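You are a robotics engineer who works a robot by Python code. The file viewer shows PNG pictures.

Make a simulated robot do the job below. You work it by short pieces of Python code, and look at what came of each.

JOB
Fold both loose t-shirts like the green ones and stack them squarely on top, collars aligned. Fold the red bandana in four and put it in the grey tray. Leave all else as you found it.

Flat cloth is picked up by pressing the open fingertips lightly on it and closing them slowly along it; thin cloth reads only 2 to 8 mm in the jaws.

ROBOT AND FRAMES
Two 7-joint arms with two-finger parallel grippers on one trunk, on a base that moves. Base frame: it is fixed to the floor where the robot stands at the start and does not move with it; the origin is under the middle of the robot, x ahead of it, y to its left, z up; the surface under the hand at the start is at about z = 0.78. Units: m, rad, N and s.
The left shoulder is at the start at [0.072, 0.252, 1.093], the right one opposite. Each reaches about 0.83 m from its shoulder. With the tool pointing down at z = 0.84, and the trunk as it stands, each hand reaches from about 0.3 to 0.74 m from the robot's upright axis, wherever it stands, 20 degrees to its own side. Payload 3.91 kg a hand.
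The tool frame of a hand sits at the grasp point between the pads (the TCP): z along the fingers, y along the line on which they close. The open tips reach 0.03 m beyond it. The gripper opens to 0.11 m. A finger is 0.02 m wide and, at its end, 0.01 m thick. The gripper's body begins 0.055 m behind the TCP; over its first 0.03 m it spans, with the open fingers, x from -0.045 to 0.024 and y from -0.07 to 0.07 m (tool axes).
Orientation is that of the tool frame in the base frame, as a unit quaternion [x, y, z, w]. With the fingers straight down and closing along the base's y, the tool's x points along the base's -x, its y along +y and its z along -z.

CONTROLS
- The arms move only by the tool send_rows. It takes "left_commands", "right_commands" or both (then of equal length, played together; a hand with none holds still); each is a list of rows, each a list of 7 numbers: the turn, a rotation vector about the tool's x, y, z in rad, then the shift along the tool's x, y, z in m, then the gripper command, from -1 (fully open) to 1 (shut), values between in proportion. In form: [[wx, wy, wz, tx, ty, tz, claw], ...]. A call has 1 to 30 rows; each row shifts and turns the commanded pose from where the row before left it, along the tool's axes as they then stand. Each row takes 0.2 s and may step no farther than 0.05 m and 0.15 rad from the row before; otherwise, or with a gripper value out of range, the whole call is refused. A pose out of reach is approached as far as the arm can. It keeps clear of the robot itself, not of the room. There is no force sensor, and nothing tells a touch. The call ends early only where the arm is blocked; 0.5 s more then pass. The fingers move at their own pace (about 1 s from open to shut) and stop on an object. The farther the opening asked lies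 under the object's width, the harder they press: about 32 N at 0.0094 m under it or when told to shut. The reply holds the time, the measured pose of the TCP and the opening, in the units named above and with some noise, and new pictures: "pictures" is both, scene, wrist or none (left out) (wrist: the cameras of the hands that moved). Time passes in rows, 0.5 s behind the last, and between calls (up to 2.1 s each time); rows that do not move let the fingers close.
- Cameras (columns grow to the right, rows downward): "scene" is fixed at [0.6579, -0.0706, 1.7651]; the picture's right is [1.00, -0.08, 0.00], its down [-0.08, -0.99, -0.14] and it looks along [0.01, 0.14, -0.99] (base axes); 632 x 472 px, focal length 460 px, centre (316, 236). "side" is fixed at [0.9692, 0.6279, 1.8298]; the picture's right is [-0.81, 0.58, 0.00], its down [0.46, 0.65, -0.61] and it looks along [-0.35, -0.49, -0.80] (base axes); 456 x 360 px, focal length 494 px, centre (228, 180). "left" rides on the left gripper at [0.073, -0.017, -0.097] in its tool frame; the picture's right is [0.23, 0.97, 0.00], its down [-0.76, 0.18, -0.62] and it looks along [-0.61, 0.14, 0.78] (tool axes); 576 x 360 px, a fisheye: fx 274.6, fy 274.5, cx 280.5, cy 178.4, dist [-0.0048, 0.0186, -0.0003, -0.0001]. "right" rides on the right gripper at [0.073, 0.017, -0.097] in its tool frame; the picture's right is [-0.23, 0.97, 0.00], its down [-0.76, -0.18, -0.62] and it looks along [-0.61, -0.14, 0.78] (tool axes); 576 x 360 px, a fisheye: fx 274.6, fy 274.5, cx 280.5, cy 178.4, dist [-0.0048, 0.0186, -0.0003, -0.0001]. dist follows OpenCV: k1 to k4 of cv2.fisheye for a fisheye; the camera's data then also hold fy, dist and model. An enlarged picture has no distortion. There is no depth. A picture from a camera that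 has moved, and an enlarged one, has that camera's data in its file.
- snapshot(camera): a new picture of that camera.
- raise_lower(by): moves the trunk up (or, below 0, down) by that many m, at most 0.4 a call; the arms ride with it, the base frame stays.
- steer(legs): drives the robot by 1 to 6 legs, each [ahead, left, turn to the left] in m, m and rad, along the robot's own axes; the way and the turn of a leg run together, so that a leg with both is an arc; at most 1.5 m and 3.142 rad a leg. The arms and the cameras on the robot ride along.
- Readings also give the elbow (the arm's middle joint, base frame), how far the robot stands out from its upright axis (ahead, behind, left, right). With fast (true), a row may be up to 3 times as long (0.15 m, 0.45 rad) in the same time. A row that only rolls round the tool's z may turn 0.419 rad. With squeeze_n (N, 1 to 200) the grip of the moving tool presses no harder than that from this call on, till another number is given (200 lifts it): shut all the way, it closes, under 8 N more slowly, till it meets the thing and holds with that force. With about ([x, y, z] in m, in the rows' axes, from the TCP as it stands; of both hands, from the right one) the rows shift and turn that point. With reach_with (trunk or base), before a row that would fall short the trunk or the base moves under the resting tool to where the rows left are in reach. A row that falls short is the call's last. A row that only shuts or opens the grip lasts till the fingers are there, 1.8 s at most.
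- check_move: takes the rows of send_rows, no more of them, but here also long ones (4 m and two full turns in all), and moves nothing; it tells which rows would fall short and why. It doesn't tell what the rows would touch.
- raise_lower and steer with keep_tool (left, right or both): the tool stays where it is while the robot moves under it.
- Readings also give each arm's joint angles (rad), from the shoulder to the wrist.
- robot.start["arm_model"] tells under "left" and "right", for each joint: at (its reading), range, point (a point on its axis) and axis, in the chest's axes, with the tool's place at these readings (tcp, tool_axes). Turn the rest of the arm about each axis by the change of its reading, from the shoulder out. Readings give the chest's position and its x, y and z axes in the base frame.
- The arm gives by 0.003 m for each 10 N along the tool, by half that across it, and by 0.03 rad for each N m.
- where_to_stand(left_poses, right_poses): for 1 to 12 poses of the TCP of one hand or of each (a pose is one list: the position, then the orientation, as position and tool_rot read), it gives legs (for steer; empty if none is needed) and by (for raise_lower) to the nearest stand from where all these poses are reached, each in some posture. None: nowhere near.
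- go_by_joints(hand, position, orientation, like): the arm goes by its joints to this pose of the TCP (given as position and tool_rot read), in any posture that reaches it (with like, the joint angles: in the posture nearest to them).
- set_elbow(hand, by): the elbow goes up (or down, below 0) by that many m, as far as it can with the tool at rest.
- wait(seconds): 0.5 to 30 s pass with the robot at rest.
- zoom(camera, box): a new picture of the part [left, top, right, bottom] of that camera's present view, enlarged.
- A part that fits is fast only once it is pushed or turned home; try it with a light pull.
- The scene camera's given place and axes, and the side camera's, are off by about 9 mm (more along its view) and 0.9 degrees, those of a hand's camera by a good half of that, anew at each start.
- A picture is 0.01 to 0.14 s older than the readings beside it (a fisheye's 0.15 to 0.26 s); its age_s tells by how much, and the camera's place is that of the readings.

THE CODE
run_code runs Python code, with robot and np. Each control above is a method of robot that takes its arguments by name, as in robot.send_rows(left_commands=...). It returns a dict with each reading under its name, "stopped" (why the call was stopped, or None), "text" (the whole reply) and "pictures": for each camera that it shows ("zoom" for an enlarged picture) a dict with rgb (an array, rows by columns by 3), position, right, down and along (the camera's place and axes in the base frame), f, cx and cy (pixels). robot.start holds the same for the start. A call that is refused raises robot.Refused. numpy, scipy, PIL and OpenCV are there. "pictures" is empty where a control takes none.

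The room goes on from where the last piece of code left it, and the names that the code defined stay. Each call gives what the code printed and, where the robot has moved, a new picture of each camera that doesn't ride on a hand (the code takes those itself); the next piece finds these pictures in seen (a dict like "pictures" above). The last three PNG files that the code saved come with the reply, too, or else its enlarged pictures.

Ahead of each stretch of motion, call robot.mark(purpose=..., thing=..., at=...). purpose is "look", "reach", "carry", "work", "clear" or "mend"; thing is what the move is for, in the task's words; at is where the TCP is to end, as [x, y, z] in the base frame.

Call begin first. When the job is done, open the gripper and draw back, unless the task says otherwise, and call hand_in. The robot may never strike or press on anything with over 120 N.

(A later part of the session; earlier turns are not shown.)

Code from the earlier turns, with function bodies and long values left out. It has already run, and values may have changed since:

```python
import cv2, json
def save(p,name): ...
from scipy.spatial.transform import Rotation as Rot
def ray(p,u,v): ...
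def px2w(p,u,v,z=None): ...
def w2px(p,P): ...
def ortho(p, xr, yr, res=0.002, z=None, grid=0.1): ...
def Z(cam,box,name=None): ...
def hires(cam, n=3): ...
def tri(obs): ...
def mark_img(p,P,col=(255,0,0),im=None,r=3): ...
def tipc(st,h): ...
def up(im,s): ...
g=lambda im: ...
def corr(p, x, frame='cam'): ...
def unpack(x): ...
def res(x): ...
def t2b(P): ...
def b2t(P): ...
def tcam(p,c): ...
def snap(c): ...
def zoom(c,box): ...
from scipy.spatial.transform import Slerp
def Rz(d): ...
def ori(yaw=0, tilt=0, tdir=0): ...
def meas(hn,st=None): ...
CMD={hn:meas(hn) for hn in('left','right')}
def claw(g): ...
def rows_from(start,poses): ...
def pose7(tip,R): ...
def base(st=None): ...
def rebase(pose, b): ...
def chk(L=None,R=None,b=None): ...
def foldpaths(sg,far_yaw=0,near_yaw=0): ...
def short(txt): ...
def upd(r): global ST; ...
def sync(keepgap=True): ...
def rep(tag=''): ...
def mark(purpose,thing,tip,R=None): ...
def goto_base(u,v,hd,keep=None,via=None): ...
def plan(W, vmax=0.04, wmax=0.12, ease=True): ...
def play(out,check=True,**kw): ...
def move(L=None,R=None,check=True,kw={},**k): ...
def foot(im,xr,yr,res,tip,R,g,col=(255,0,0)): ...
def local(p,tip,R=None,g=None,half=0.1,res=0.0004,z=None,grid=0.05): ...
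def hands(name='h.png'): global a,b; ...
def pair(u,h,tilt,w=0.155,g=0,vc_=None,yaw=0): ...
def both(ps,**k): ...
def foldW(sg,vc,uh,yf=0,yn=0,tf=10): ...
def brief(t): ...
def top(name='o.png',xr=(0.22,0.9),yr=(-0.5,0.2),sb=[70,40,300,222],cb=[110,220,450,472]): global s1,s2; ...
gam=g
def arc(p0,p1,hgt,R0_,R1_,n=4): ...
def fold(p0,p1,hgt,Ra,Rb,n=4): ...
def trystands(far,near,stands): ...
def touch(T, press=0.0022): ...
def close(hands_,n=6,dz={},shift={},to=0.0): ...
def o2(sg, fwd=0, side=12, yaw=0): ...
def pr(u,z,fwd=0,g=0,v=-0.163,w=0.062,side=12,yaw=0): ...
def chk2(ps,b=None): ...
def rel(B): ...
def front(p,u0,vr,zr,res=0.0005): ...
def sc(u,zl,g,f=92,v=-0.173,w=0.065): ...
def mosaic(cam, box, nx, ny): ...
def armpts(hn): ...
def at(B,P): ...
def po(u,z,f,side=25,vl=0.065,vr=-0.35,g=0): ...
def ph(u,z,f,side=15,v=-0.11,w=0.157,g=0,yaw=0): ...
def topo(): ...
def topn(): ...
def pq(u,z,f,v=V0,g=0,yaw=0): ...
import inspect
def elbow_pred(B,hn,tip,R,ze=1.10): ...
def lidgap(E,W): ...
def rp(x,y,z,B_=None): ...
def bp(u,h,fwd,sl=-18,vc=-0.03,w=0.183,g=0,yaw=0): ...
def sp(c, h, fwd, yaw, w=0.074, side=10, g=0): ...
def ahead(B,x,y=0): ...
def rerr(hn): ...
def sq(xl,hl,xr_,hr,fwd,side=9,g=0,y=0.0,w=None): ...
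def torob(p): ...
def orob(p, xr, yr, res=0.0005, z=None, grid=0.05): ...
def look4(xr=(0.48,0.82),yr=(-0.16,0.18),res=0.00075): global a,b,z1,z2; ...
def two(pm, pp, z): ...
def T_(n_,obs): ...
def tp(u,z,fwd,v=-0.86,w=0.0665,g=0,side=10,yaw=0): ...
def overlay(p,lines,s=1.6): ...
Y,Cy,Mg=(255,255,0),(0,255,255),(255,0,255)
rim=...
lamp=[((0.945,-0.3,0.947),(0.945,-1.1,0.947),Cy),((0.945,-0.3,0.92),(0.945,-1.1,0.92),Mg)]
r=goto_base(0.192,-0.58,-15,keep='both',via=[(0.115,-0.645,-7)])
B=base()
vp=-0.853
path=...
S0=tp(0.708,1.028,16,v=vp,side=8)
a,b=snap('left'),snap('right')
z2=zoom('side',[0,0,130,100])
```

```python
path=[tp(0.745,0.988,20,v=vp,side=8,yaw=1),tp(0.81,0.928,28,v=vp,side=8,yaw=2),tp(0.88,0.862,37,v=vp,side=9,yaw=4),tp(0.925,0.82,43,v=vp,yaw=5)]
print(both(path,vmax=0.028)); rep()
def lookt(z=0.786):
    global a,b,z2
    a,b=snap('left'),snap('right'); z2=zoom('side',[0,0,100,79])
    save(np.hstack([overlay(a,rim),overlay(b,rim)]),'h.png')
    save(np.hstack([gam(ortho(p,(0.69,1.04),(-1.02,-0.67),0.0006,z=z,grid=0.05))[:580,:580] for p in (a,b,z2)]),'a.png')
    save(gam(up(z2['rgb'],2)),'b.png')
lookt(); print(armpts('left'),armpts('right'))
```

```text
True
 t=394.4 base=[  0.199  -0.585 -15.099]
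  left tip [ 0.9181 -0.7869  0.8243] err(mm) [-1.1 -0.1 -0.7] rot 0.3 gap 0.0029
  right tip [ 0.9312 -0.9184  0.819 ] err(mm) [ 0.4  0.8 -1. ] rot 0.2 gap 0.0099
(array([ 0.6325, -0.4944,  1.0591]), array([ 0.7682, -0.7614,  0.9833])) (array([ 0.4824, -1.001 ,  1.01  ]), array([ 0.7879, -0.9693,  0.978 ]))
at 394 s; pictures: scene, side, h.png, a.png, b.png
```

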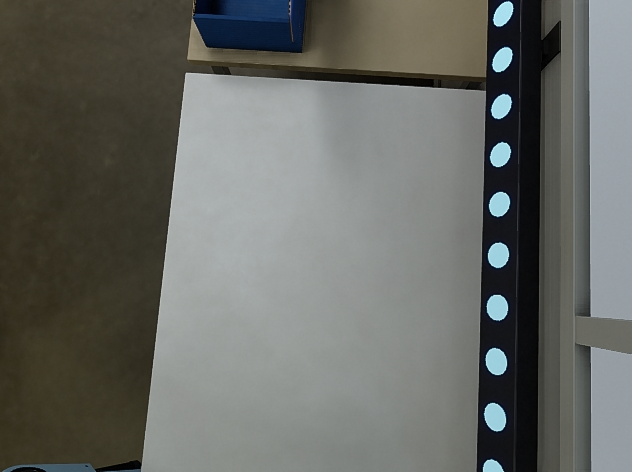

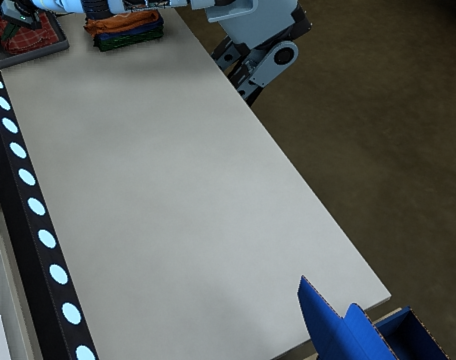

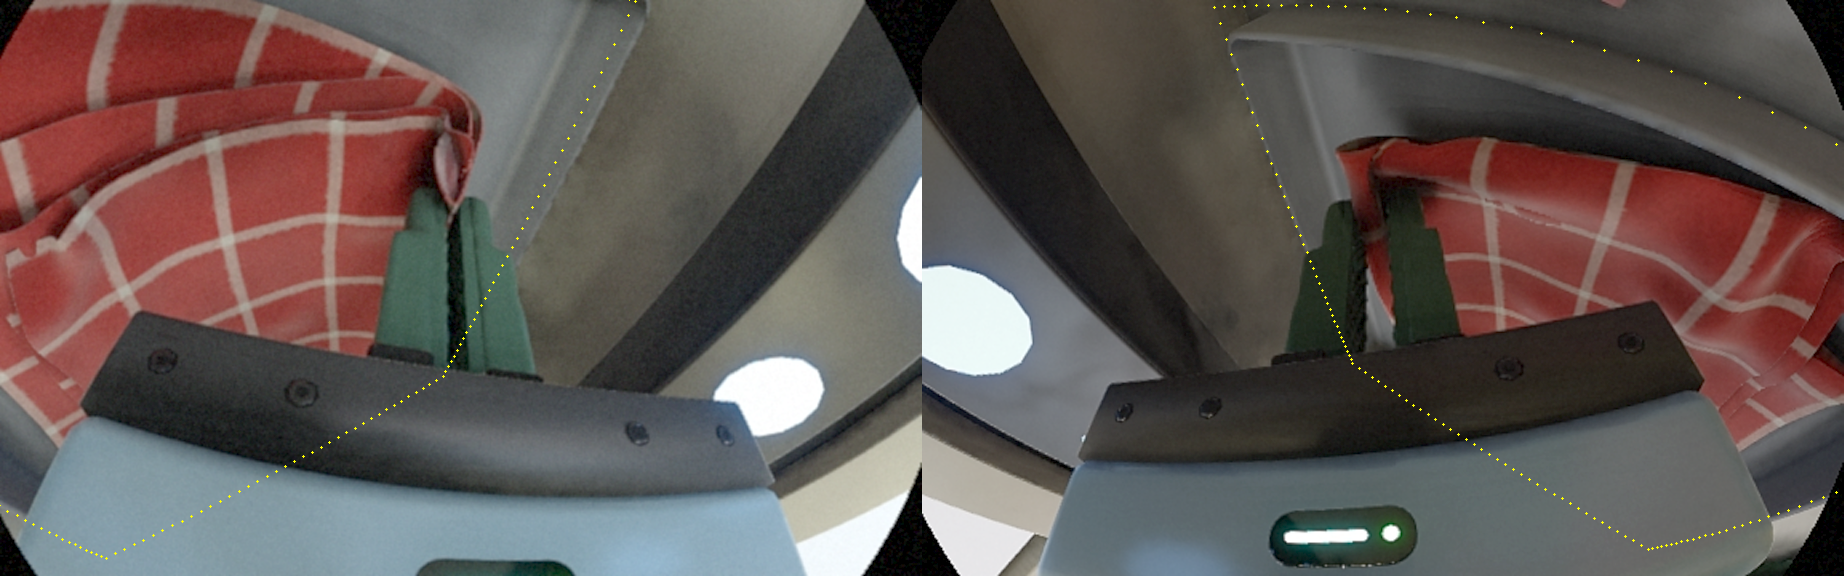

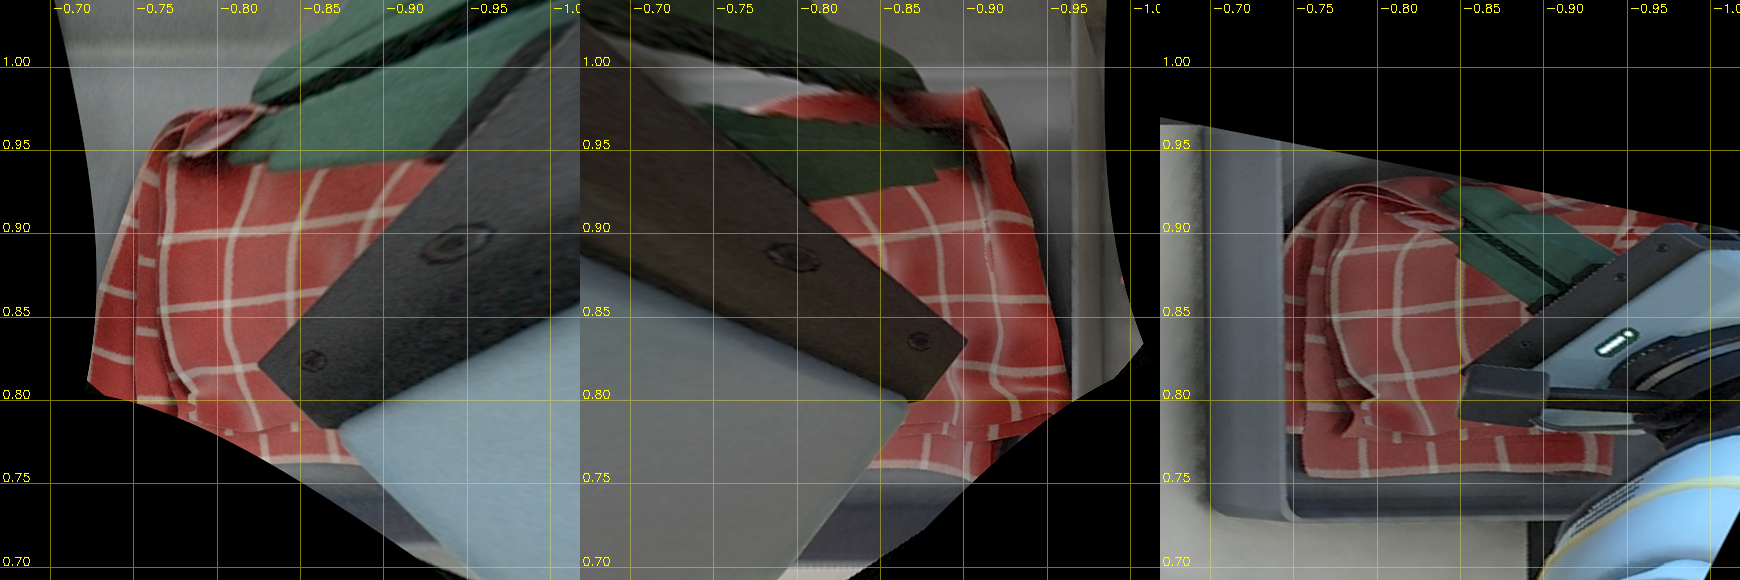

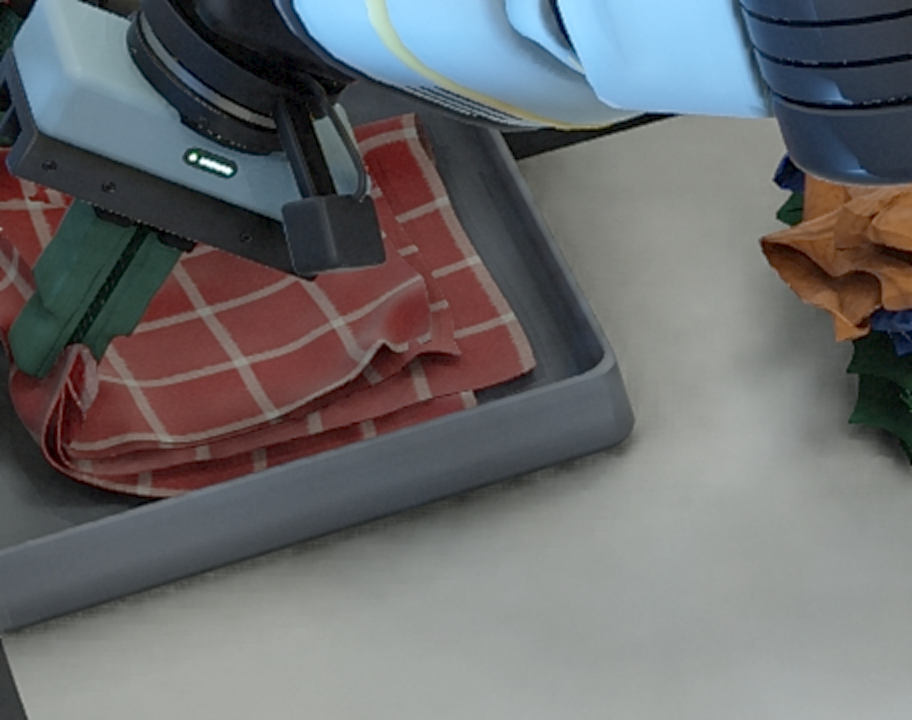

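```python
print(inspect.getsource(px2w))
def ray(p,x,y):
    P1=px2w(p,x,y,0.0) ; P2=px2w(p,x,y,0.5); return P1,P2
for p,pts in ((a,[(720,215),(800,75),(610,345),(800,215),(700,345)]),(b,[(1060-922,195),(1160-922,340),(1110-922,190)])):
    for x,y in pts:
        P1,P2=ray(p,x/1.6,y/1.6); d=P2-P1
        print((x,y),[ (P1+d*(u-P1[0])/d[0]).round(3) for u in (0.952,0.97)])
def corner(P):
    p,R,g=P; sy=np.sign(R[0,1]); return [(p-s*R[:,2]+0.07*sy*R[:,1]).round(3)[[0,2]] for s in (0.085,0.115)]
for P in (tp(0.946,0.801,47,v=vp,yaw=5),tp(0.962,0.808,53,v=vp,yaw=5,g=0.025)):
    print(corner(P[0]),corner(P[1]))
path=[tp(0.946,0.801,47,v=vp,yaw=5),tp(0.955,0.809,50,v=vp,yaw=5,g=0.024),tp(0.965,0.812,54,v=vp,yaw=5,g=0.024),tp(0.945,0.835,54,v=vp,yaw=5,g=0.024),tp(0.86,0.875,35,v=vp,yaw=3,g=0.035)]
print(chk([p[0] for p in path],[p[1] for p in path])[:400])
```

```text
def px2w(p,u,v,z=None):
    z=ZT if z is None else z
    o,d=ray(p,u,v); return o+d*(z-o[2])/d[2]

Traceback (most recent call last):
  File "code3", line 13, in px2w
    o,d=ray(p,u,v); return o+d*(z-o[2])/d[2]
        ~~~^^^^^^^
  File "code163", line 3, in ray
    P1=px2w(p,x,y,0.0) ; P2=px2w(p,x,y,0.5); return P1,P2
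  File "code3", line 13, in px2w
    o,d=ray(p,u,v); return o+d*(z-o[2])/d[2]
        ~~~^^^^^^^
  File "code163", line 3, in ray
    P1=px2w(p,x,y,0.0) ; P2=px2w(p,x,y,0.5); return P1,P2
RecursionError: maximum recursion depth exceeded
at 394 s; pictures: none, as the robot has not moved
```

```python
import linecache
exec(''.join(linecache.getlines('code3')[3:10]),globals())
for p,pts in ((a,[(720,215),(800,75),(610,345),(800,215),(700,345)]),(b,[(1060-922,195),(1160-922,340),(1110-922,190)])):
    for x,y in pts:
        o,d=ray(p,x/1.6,y/1.6)
        print((x,y),[ (o+d*(u-o[0])/d[0]).round(3) for u in (0.952,0.97)])
print(a['position'],b['position'])
def corner(P):
    p,R,g=P; sy=np.sign(R[0,1]); return [(p-s*R[:,2]+0.07*sy*R[:,1]).round(3)[[0,2]] for s in (0.085,0.115)]
for P in (tp(0.925,0.82,43,v=vp,yaw=5),tp(0.946,0.801,47,v=vp,yaw=5),tp(0.962,0.808,53,v=vp,yaw=5,g=0.025)):
    print(corner(P[0]),corner(P[1]))
path=[tp(0.946,0.801,47,v=vp,yaw=5),tp(0.955,0.809,50,v=vp,yaw=5,g=0.024),tp(0.965,0.812,54,v=vp,yaw=5,g=0.024),tp(0.945,0.835,54,v=vp,yaw=5,g=0.024),tp(0.86,0.875,35,v=vp,yaw=3,g=0.035)]
print(chk([p[0] for p in path],[p[1] for p in path])[:400])
```

```text
(720, 215) [array([ 0.952, -0.741,  0.89 ]), array([ 0.97 , -0.746,  0.889])]
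(800, 75) [array([ 0.952, -0.695,  0.886]), array([ 0.97 , -0.693,  0.885])]
(610, 345) [array([ 0.952, -0.804,  0.889]), array([ 0.97 , -0.818,  0.888])]
(800, 215) [array([ 0.952, -0.725,  0.908]), array([ 0.97 , -0.728,  0.909])]
(700, 345) [array([ 0.952, -0.777,  0.912]), array([ 0.97 , -0.788,  0.914])]
(138, 195) [array([ 0.952, -0.984,  0.896]), array([ 0.97 , -0.977,  0.896])]
(238, 340) [array([ 0.952, -0.927,  0.901]), array([ 0.97 , -0.91 ,  0.901])]
(188, 190) [array([ 0.952, -0.976,  0.885]), array([ 0.97 , -0.968,  0.883])]
[ 0.8227 -0.7028  0.8954] [ 0.8486 -1.0244  0.8967]
[array([0.912, 0.934]), array([0.892, 0.956])] [array([0.926, 0.929]), array([0.907, 0.951])]
[array([0.925, 0.914]), array([0.904, 0.934])] [array([0.94 , 0.909]), array([0.919, 0.929])]
[array([0.93 , 0.919]), array([0.906, 0.937])] [array([0.944, 0.914]), array([0.921, 0.932])]
every row is in reach
at 394 s; pictures: scene, side
```

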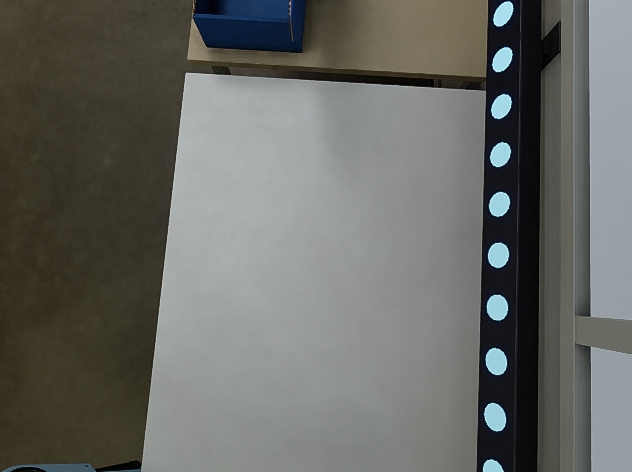

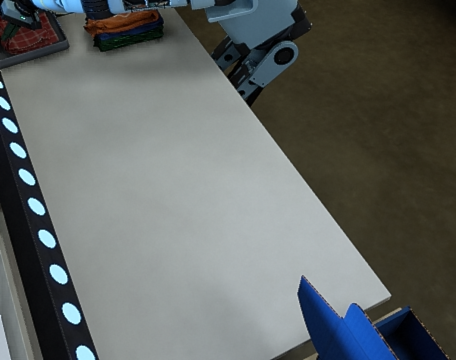

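```python
E0=tp(0.942,0.801,48,v=vp,yaw=4)
print(corner(E0[1]))
print(both([E0],vmax=0.012)); 
E1=tp(0.953,0.809,51,v=vp,yaw=4,g=0.024); print(corner(E1[1]))
mark('clear','red bandana',[0.85,-0.787,0.88],o2(1,30,10))
print(both([E1],vmax=0.005)); rep()
lookt()
```

```text
[array([0.932, 0.909]), array([0.911, 0.929])]
True
[array([0.938, 0.916]), array([0.915, 0.935])]
True
 t=396.6 base=[  0.199  -0.585 -15.099]
  left tip [ 0.9477 -0.7857  0.813 ] err(mm) [-0.7  0.9 -1. ] rot 0.3 gap 0.0240
  right tip [ 0.9584 -0.919   0.8088] err(mm) [ 0.8  0.3 -0.2] rot 0.2 gap 0.0241
at 397 s; pictures: scene, side, h.png, a.png, b.png
```

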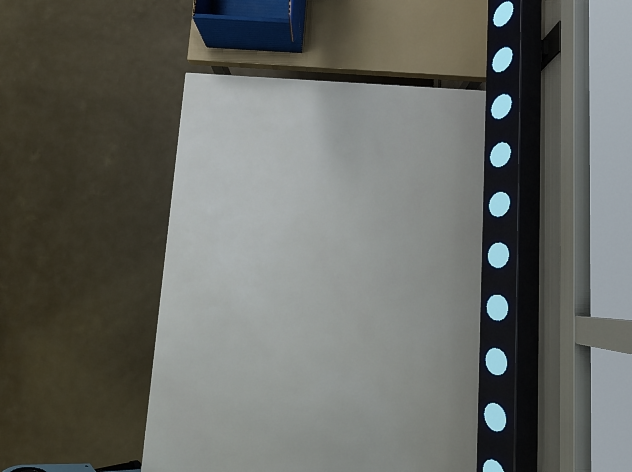

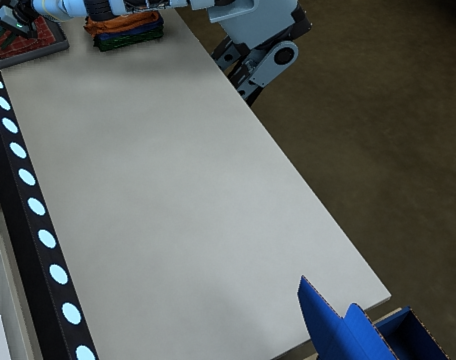

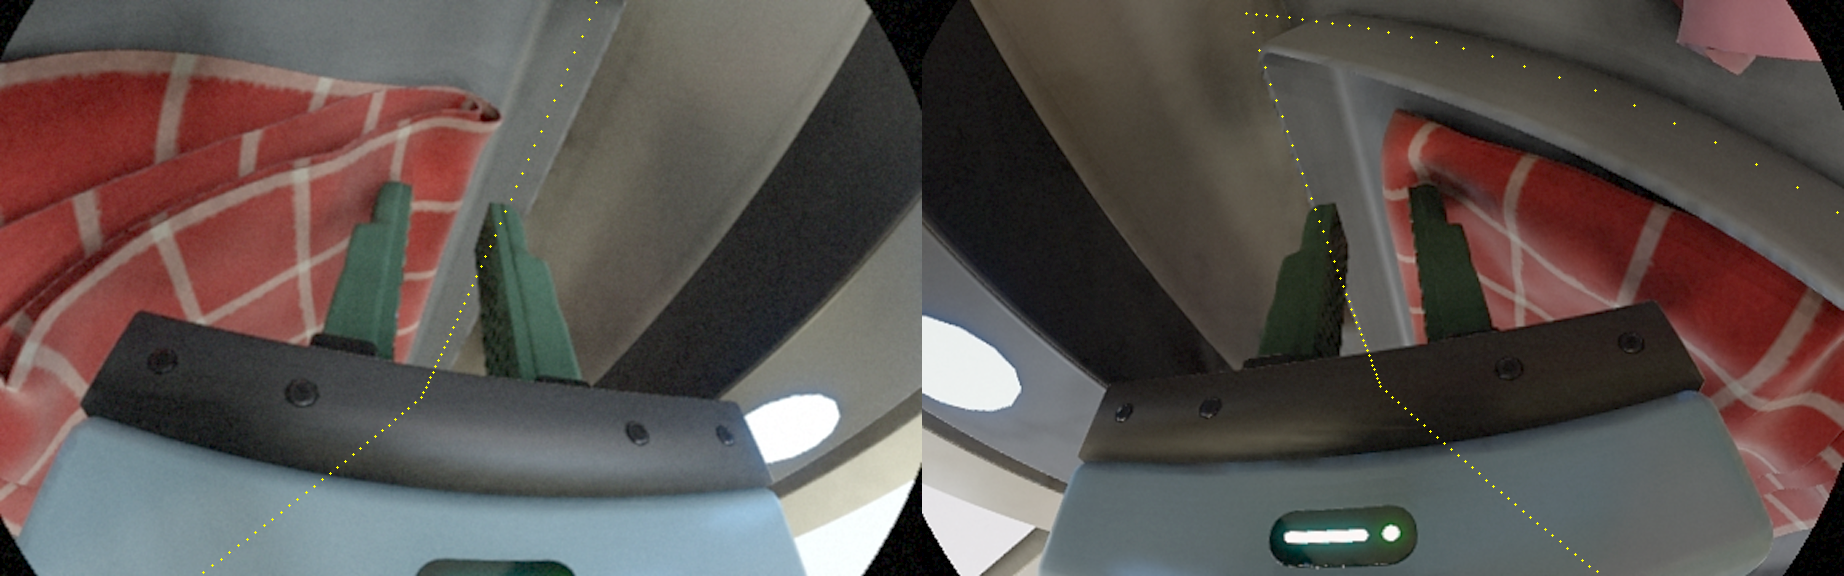

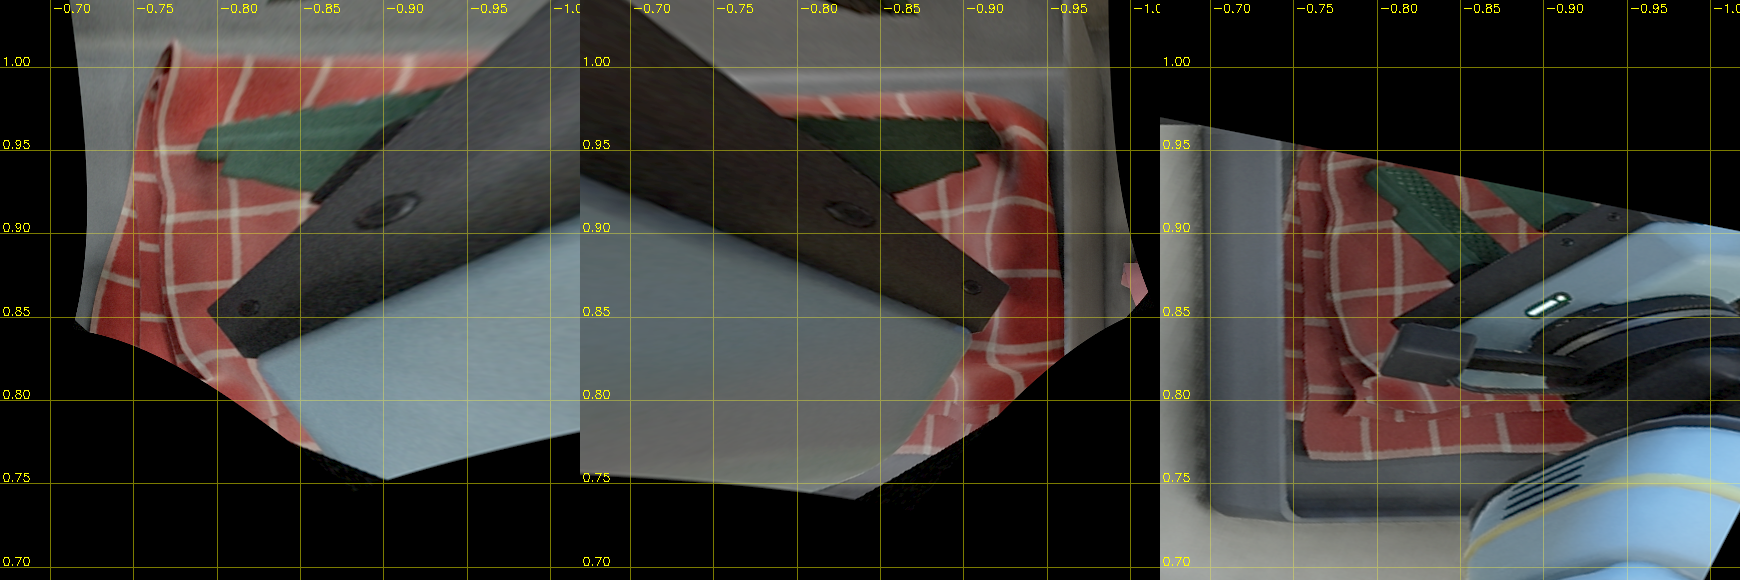

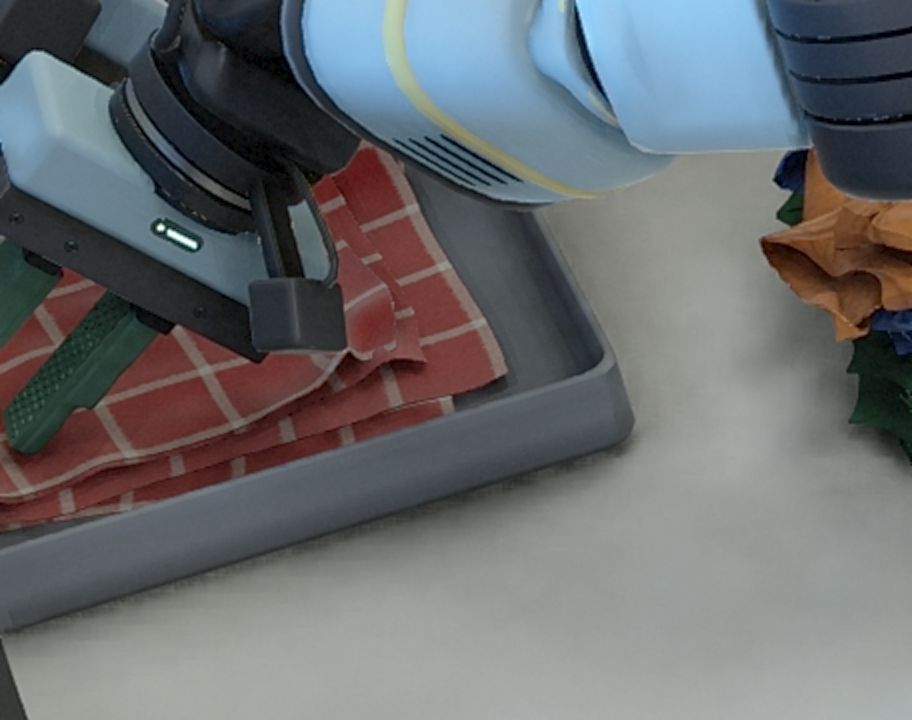

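```python
path=[tp(0.925,0.833,48,v=vp,yaw=4,g=0.026),tp(0.835,0.885,20,v=vp,yaw=2,g=0.04)]
print([corner(P[1]) for P in path])
print(both(path,vmax=0.028)); rep()
lookt()
za=zoom('left',[60,0,400,230]); zb=zoom('right',[180,0,520,230])
save(np.hstack([gam(up(za['rgb'],1.5)),gam(up(zb['rgb'],1.5))]),'h.png')
```

```text
[[array([0.915, 0.941]), array([0.894, 0.961])], [array([0.875, 0.988]), array([0.865, 1.015])]]
True
 t=398.7 base=[  0.199  -0.585 -15.099]
  left tip [ 0.8321 -0.7862  0.8903] err(mm) [-0.5  0.3  0.3] rot 0.3 gap 0.0399
  right tip [ 0.8371 -0.9187  0.8848] err(mm) [-0.2  0.8 -0.2] rot 0.2 gap 0.0403
at 399 s; pictures: scene, side, a.png, b.png, h.png
```

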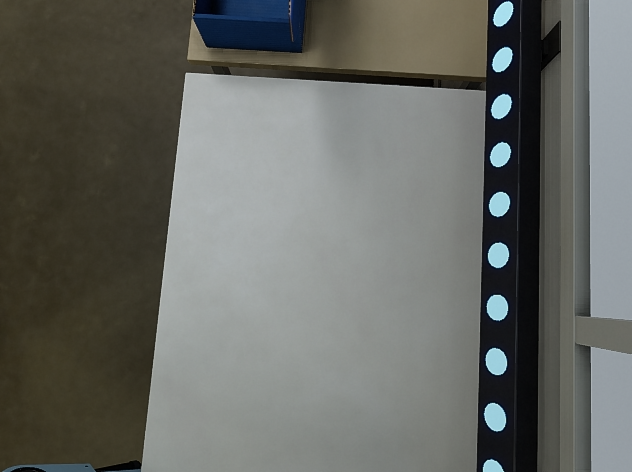

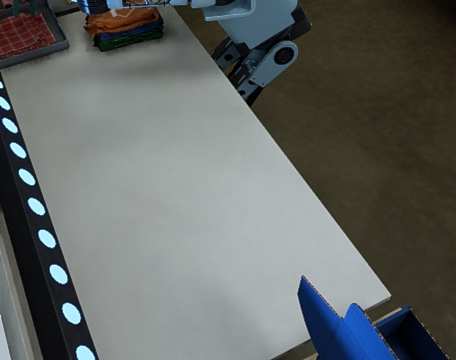

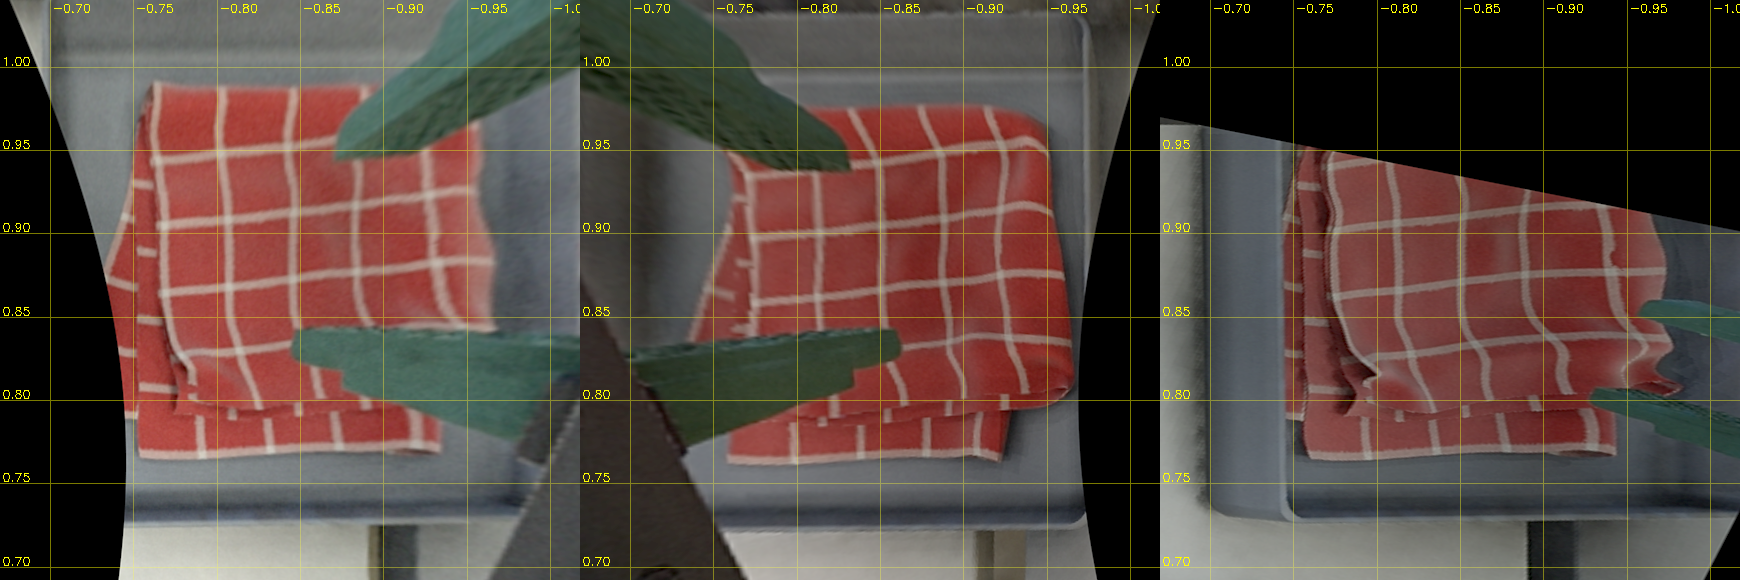

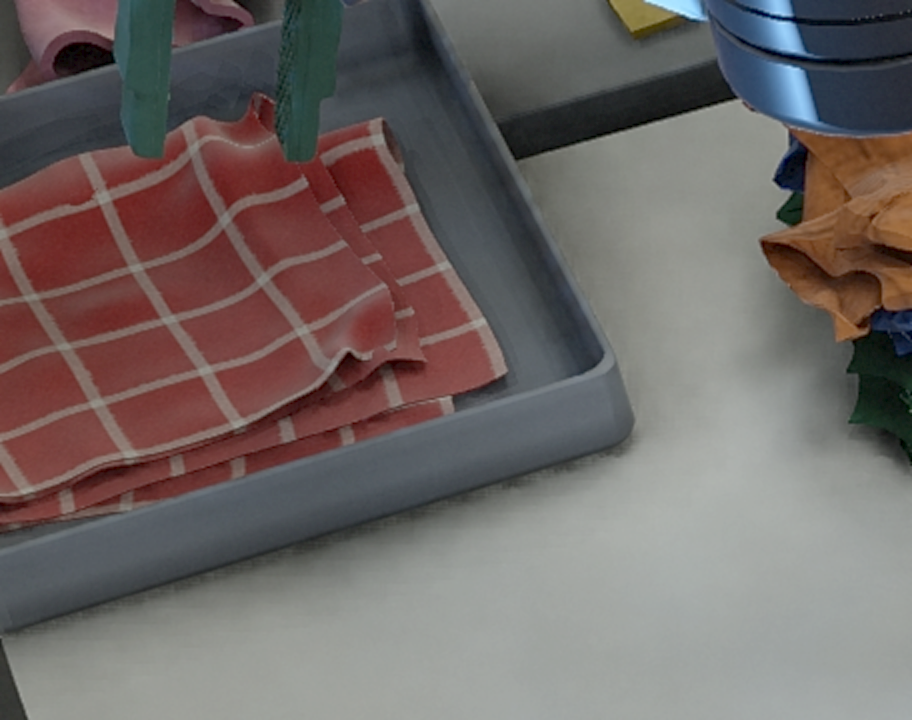

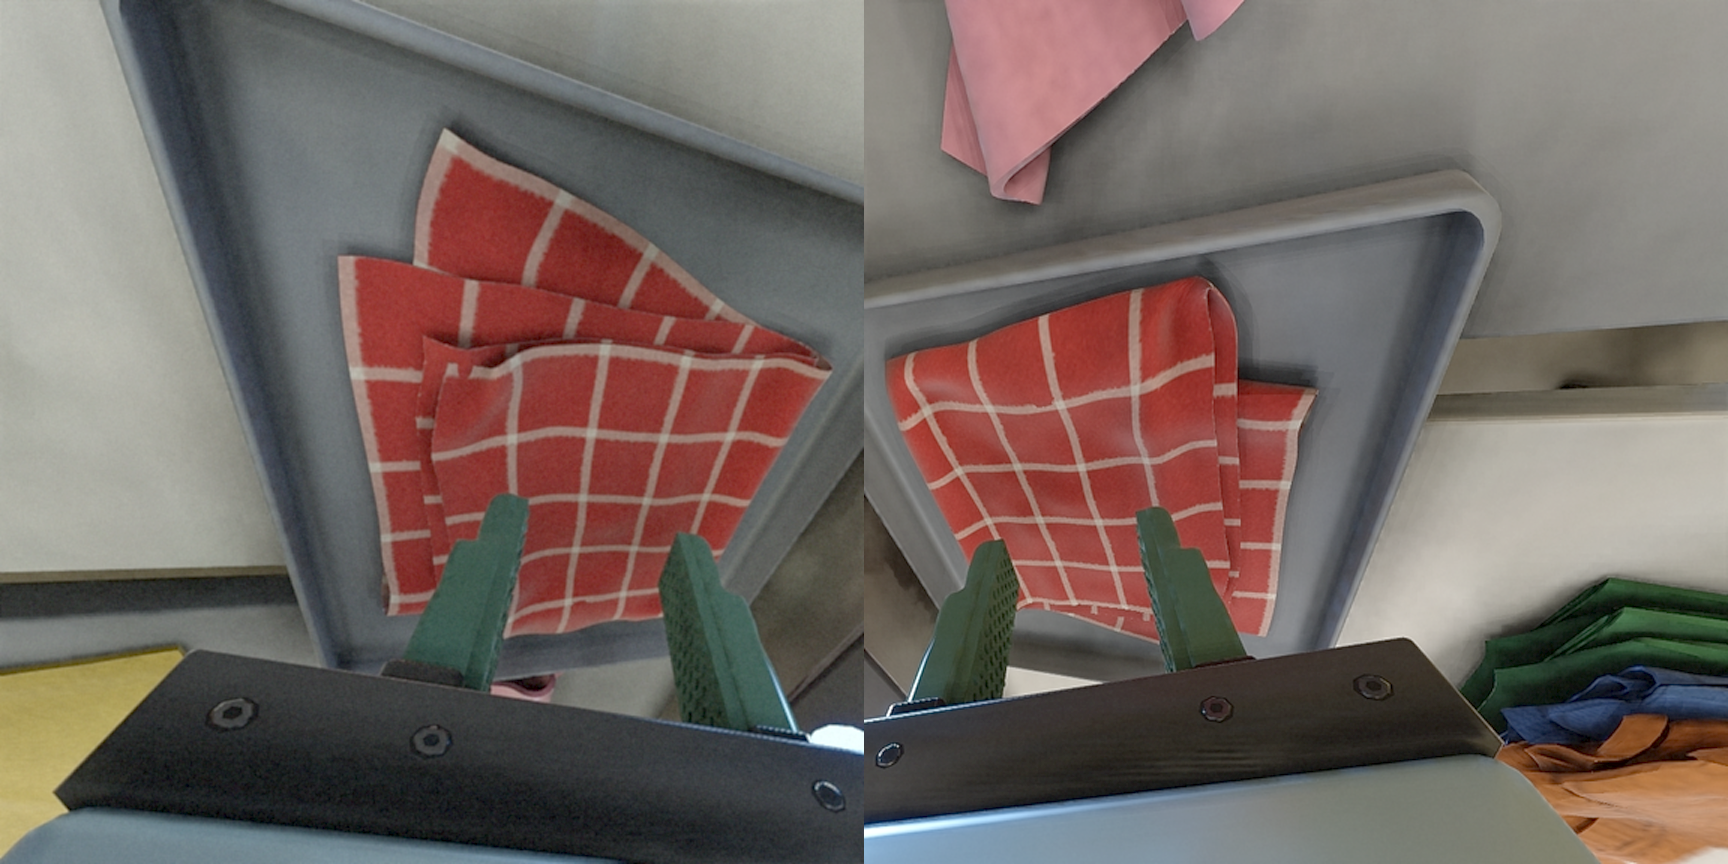

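```python
C={'A_free':(443,128,0.783),'B_free':(338,256,0.784),'B_held':(423,336,0.787),'A_held':(447,363,0.789)}
Q={k:px2w(za,x/1.5,y/1.5,z) for k,(x,y,z) in C.items()}
for k,q in Q.items(): print(k,q.round(3))
P_=np.array(list(Q.values())); print(np.linalg.norm(P_[:,None]-P_[None],axis=2).round(3)); print(np.linalg.norm(P_-P_.mean(0),axis=1).round(3))
print('top right',tri([(zb,(1205-864)/1.5,280/1.5),(za,505/1.5,636/1.5)]),'bottom right',tri([(zb,(1316-864)/1.5,390/1.5),(za,388/1.5,615/1.5)]))
print('B_free tri',tri([(zb,(1266-864)/1.5,636/1.5),(za,338/1.5,256/1.5)]))
zc=zoom('left',[180,50,300,150]); zd=zoom('right',[290,60,400,150])
save(np.hstack([gam(up(zc['rgb'],1.5)),gam(up(zd['rgb'],1.5))]),'c.png')
```

```text
A_free [ 0.798 -0.717  0.783]
B_free [ 0.766 -0.755  0.784]
B_held [ 0.792 -0.774  0.787]
A_held [ 0.8   -0.782  0.789]
[[0.    0.05  0.058 0.066]
 [0.05  0.    0.032 0.044]
 [0.058 0.032 0.    0.012]
 [0.066 0.044 0.012 0.   ]]
[0.041 0.023 0.018 0.028]
top right (array([ 0.8252, -0.9619,  0.7882]), array([0.0174, 0.0174])) bottom right (array([ 0.7672, -0.9256,  0.7941]), array([0.0029, 0.0029]))
B_free tri (array([ 0.7637, -0.7549,  0.7838]), array([0.0024, 0.0024]))
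at 399 s; pictures: c.png
```

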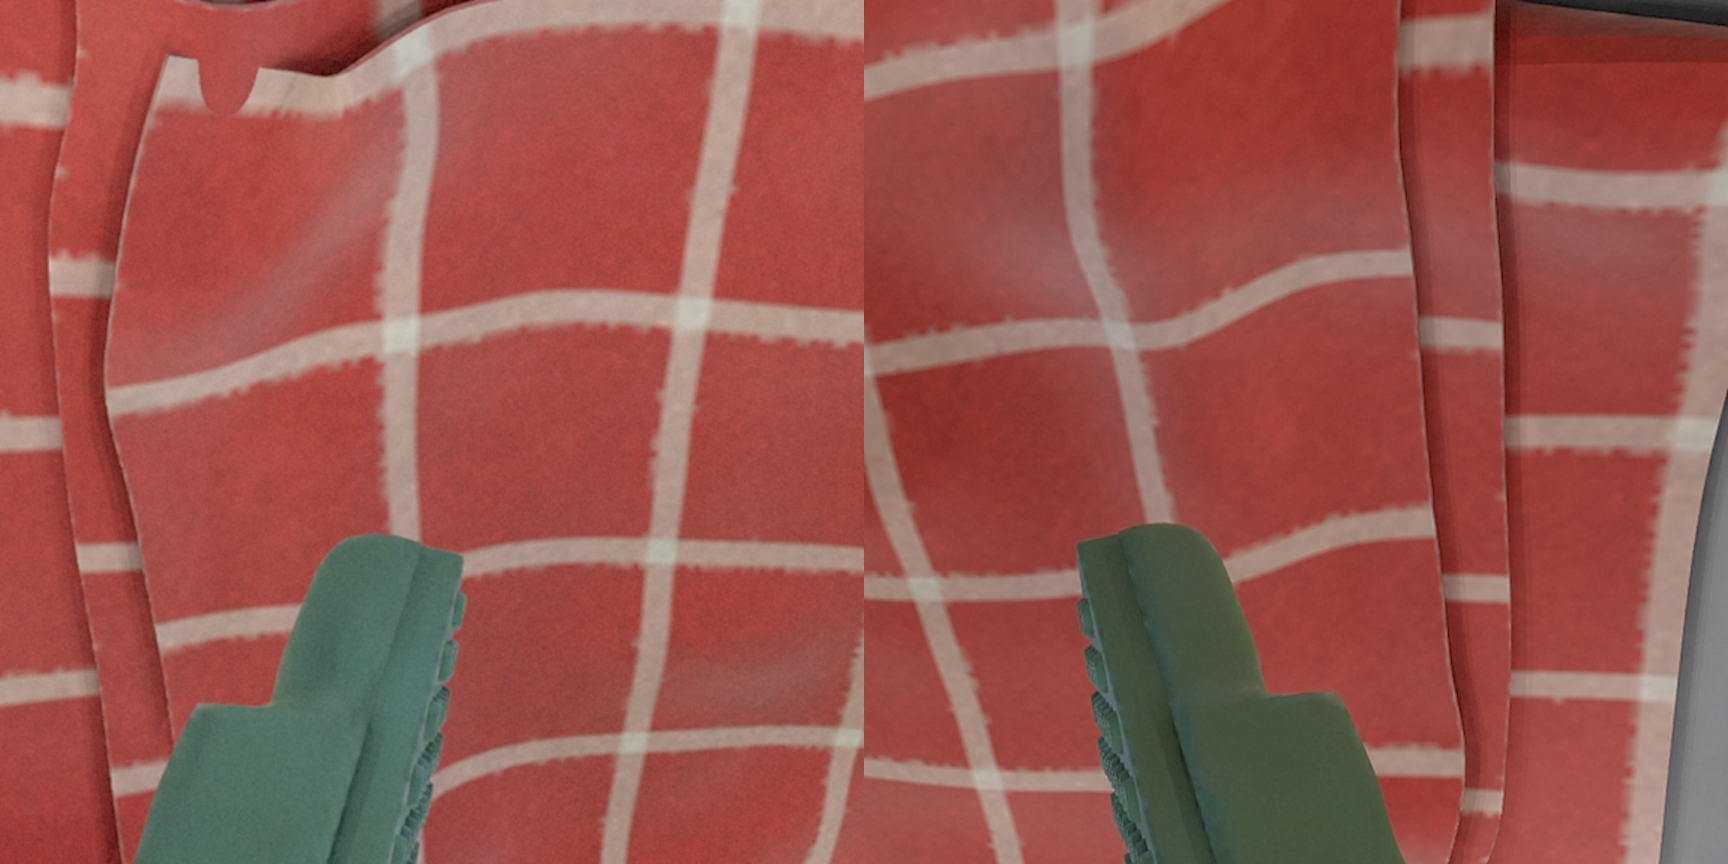

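```python
for fw in (-3,0,4):
  for sl,sr in ((8,6),(14,10),(18,14)):
    PL=(np.array([0.817,-0.805,0.786]),o2(1,fw,sl,0),0.045); PR=(np.array([0.822,-0.925,0.781]),o2(-1,fw,sr,0),0.045)
    t=chk([(PL[0]+[0,0,0.035],PL[1],0.045),PL],[(PR[0]+[0,0,0.035],PR[1],0.045),PR])
    print(fw,sl,sr,[l[:110] for l in t.split('\n')])
for v_ in (-0.83,-0.86):
  for fw in (-3,0):
    PR=(np.array([0.815,v_,0.781]),o2(-1,fw,6,0),0.045); PL=(np.array([0.76,-0.66,0.93]),o2(1,20,15,0),0.04)
    print(v_,fw,[l[:110] for l in chk([PL,PL],[(PR[0]+[0,0,0.035],PR[1],0.045),PR]).split('\n')])
```

```text
-3 8 6 ['left hand would fall short: row 1, 2 (row 1: the arm is stretched; short by 0.01 m and 0.052 rad; the last pos', 'right hand would fall short: row 2 (row 2: the arm is stretched; short by 0.028 m and 0.017 rad; the last pose']
-3 14 10 ['right hand would fall short: row 1, 2 (row 1: the arm is stretched; short by 0.004 m and 0.017 rad; the last p']
-3 18 14 ['right hand would fall short: row 1, 2 (row 1: the arm is stretched; short by 0.007 m and 0.035 rad; the last p']
0 8 6 ["left hand would fall short: row 2 (row 2: the arm would meet the robot's body; short by 0.035 m and 0.017 rad;"]
0 14 10 ['every row is in reach']
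0 18 14 ['every row is in reach']
4 8 6 ['every row is in reach']
4 14 10 ['every row is in reach']
4 18 14 ['every row is in reach']
-0.83 -3 ['every row is in reach']
-0.83 0 ['every row is in reach']
-0.86 -3 ['every row is in reach']
-0.86 0 ['every row is in reach']
at 399 s; pictures: scene, side
```

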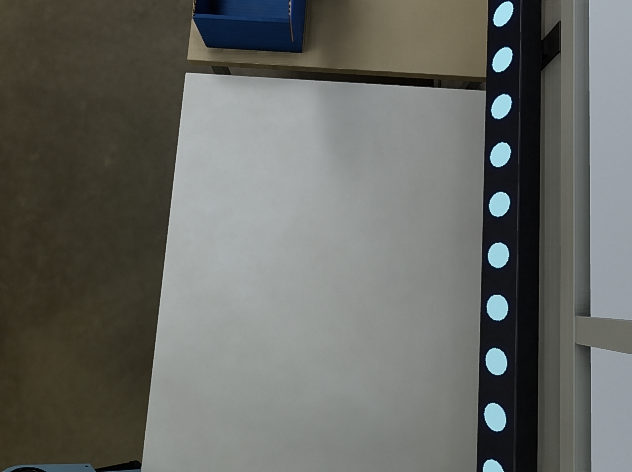

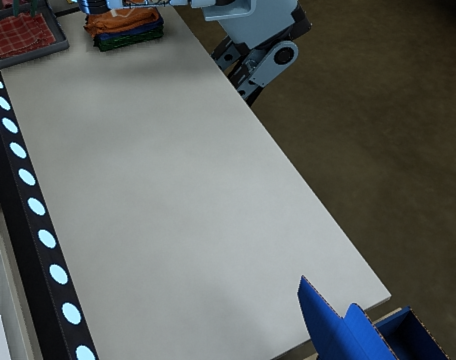

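```python
ML=o2(1,-2,15,0); MR=o2(-1,6,12,0); gL,gR=0.054,0.046
mL=np.array([0.811,-0.808,0.787]); mR=np.array([0.812,-0.942,0.788])
Lw=[(mL+[0,0,0.04],ML,gL),(mL,ML,gL),(mL+[0.024,0,0],ML,0),(mL+[-0.01,0.035,0.015],ML,0)]
Rw=[(mR+[0,0,0.04],MR,gR),(mR,MR,gR),(mR+[0.006,0,0],MR,0),(mR+[-0.025,0.035,0.012],MR,0)]
t=chk(Lw,Rw); print(t[:400])
if 'every row' in t:
    mark('mend','red bandana',mL,ML)
    print(move(Lw[:1],Rw[:1],vmax=0.025)); rep()
    a,b=snap('left'),snap('right')
    save(np.hstack([gam(local(a,mL,ML,gL,half=0.06,res=0.00025,z=0.787)),gam(local(b,mR,MR,gR,half=0.06,res=0.00025,z=0.789))]),'a.png')
    za=zoom('left',[150,10,420,220]); zb=zoom('right',[150,10,420,220])
    save(np.hstack([gam(za['rgb']),gam(zb['rgb'])]),'c.png')
```

```text
left hand would fall short: row 3 (row 3: the arm is stretched; short by 0.013 m and 0.0 rad; another posture of the arm reaches the last pose; with reach_with the robot looks for a place from which the rows are in reach)
at 399 s; pictures: scene, side
```

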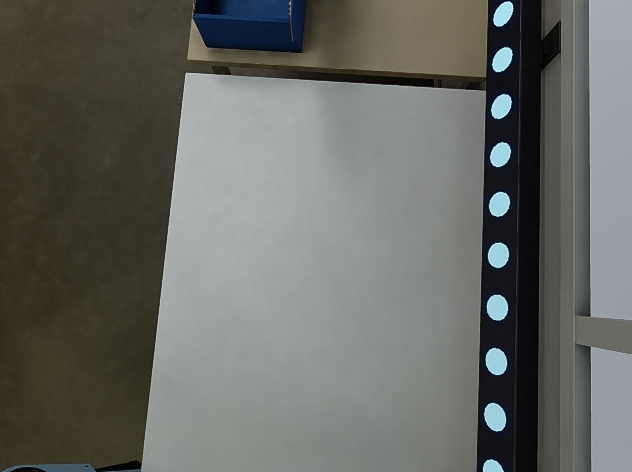

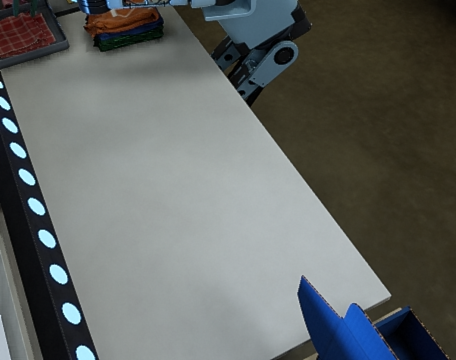

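```python
ML=o2(1,-2,19,0); ML2=o2(1,1,19,0); gL=0.05
mL=np.array([0.808,-0.805,0.787])
Lw=[(mL+[0,0,0.04],ML,gL),(mL,ML,gL),(mL+[0.022,0,0],ML2,0),(mL+[-0.01,0.035,0.015],ML2,0)]
t=chk(Lw,Rw); print(t[:400])
if 'every row' in t:
    mark('mend','red bandana',mL,ML)
    print(move(Lw[:1],Rw[:1],vmax=0.025)); rep()
    a,b=snap('left'),snap('right')
    save(np.hstack([gam(local(a,mL,ML,gL,half=0.06,res=0.00025,z=0.787)),gam(local(b,mR,MR,gR,half=0.06,res=0.00025,z=0.789))]),'a.png')
    za=zoom('left',[150,10,420,220]); zb=zoom('right',[150,10,420,220])
    save(np.hstack([gam(za['rgb']),gam(zb['rgb'])]),'c.png')
```

```text
every row is in reach
True
 t=400.6 base=[  0.199  -0.585 -15.099]
  left tip [ 0.8074 -0.8046  0.8269] err(mm) [-0.6  0.4 -0.1] rot 0.3 gap 0.0499
  right tip [ 0.8124 -0.9414  0.8287] err(mm) [0.4 0.6 0.7] rot 0.2 gap 0.0463
at 401 s; pictures: scene, side, a.png, c.png
```

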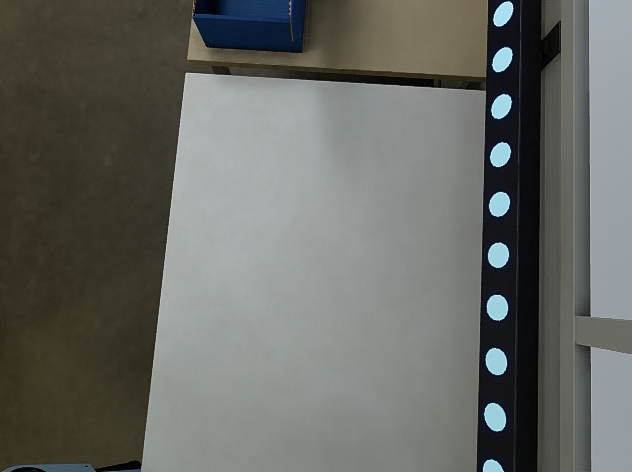

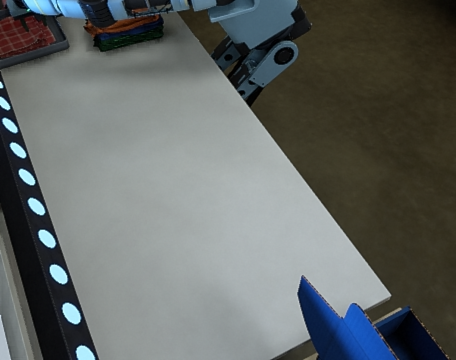

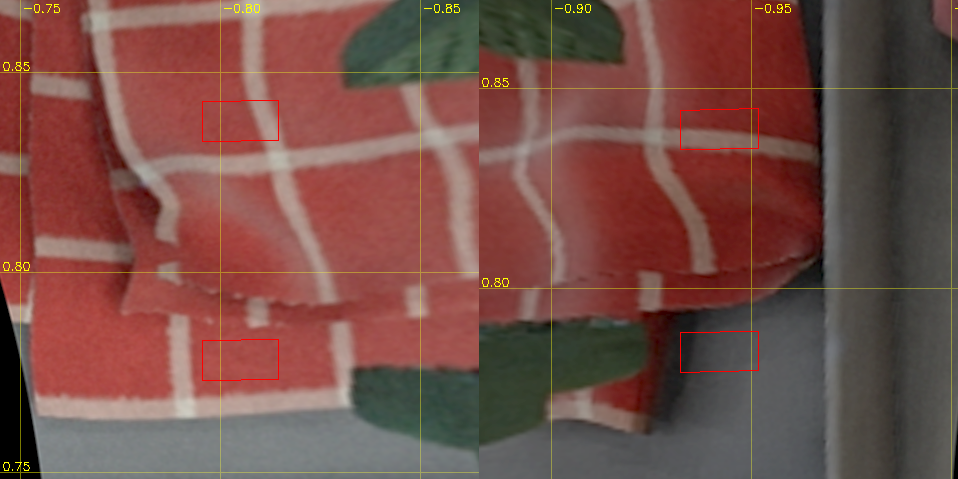

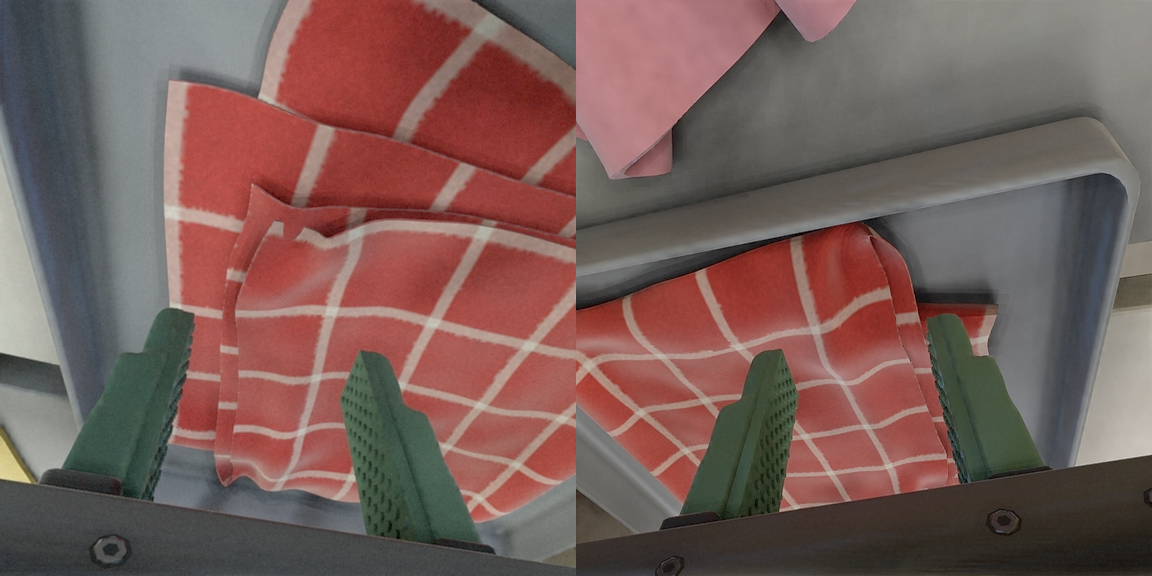

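```python
MR=o2(-1,0.5,11,0); mR=np.array([0.813,-0.941,0.782]); mL=np.array([0.808,-0.803,0.788])
t=chk([(mL,ML,gL),(mL+[0.022,0,0],ML2,0)],[(mR,MR,gR),(mR+[0.005,0,0],MR,0)]); print(t[:300])
if 'every row' in t:
    dz=touch({'left':(mL,ML,gL),'right':(mR,MR,gR)}); print(dz)
    out={}
    for hn,sh,R1 in (('left',np.array([0.022,0,0]),ML2),('right',np.array([0.003,0.009,0]),MR)):
        p,R,g=CMD[hn]; q=p+[0,0,dz[hn]]; sl=Slerp([0,1],Rot.from_matrix([R,R1])); n=6
        out[hn]=[(q+sh*(i+1)/n,sl(((i+1)/n)**3).as_matrix(),g*(1-(i+1)/n)) for i in range(n)]+[(q+sh,R1,0)]
    print(play(out,check=False)); rep()
    za=zoom('left',[150,10,420,220]); zb=zoom('right',[150,10,420,220])
    save(np.hstack([gam(za['rgb']),gam(zb['rgb'])]),'c.png')
```

```text
every row is in reach
touch z {'left': np.float64(0.7921), 'right': np.float64(0.7838)} {'left': np.float64(0.004062957802965839), 'right': np.float64(0.001766848256497644)}
{'left': np.float64(0.0014629578029658385), 'right': np.float64(-0.0008331517435023561)}
True
 t=403.9 base=[  0.199  -0.585 -15.099]
  left tip [ 0.8287 -0.8031  0.7913] err(mm) [-1.3 -0.1  1.8] rot 0.3 gap 0.0087
  right tip [ 0.8159 -0.9325  0.7841] err(mm) [-0.1 -0.5  3. ] rot 0.3 gap 0.0025
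at 404 s; pictures: scene, side, c.png
```

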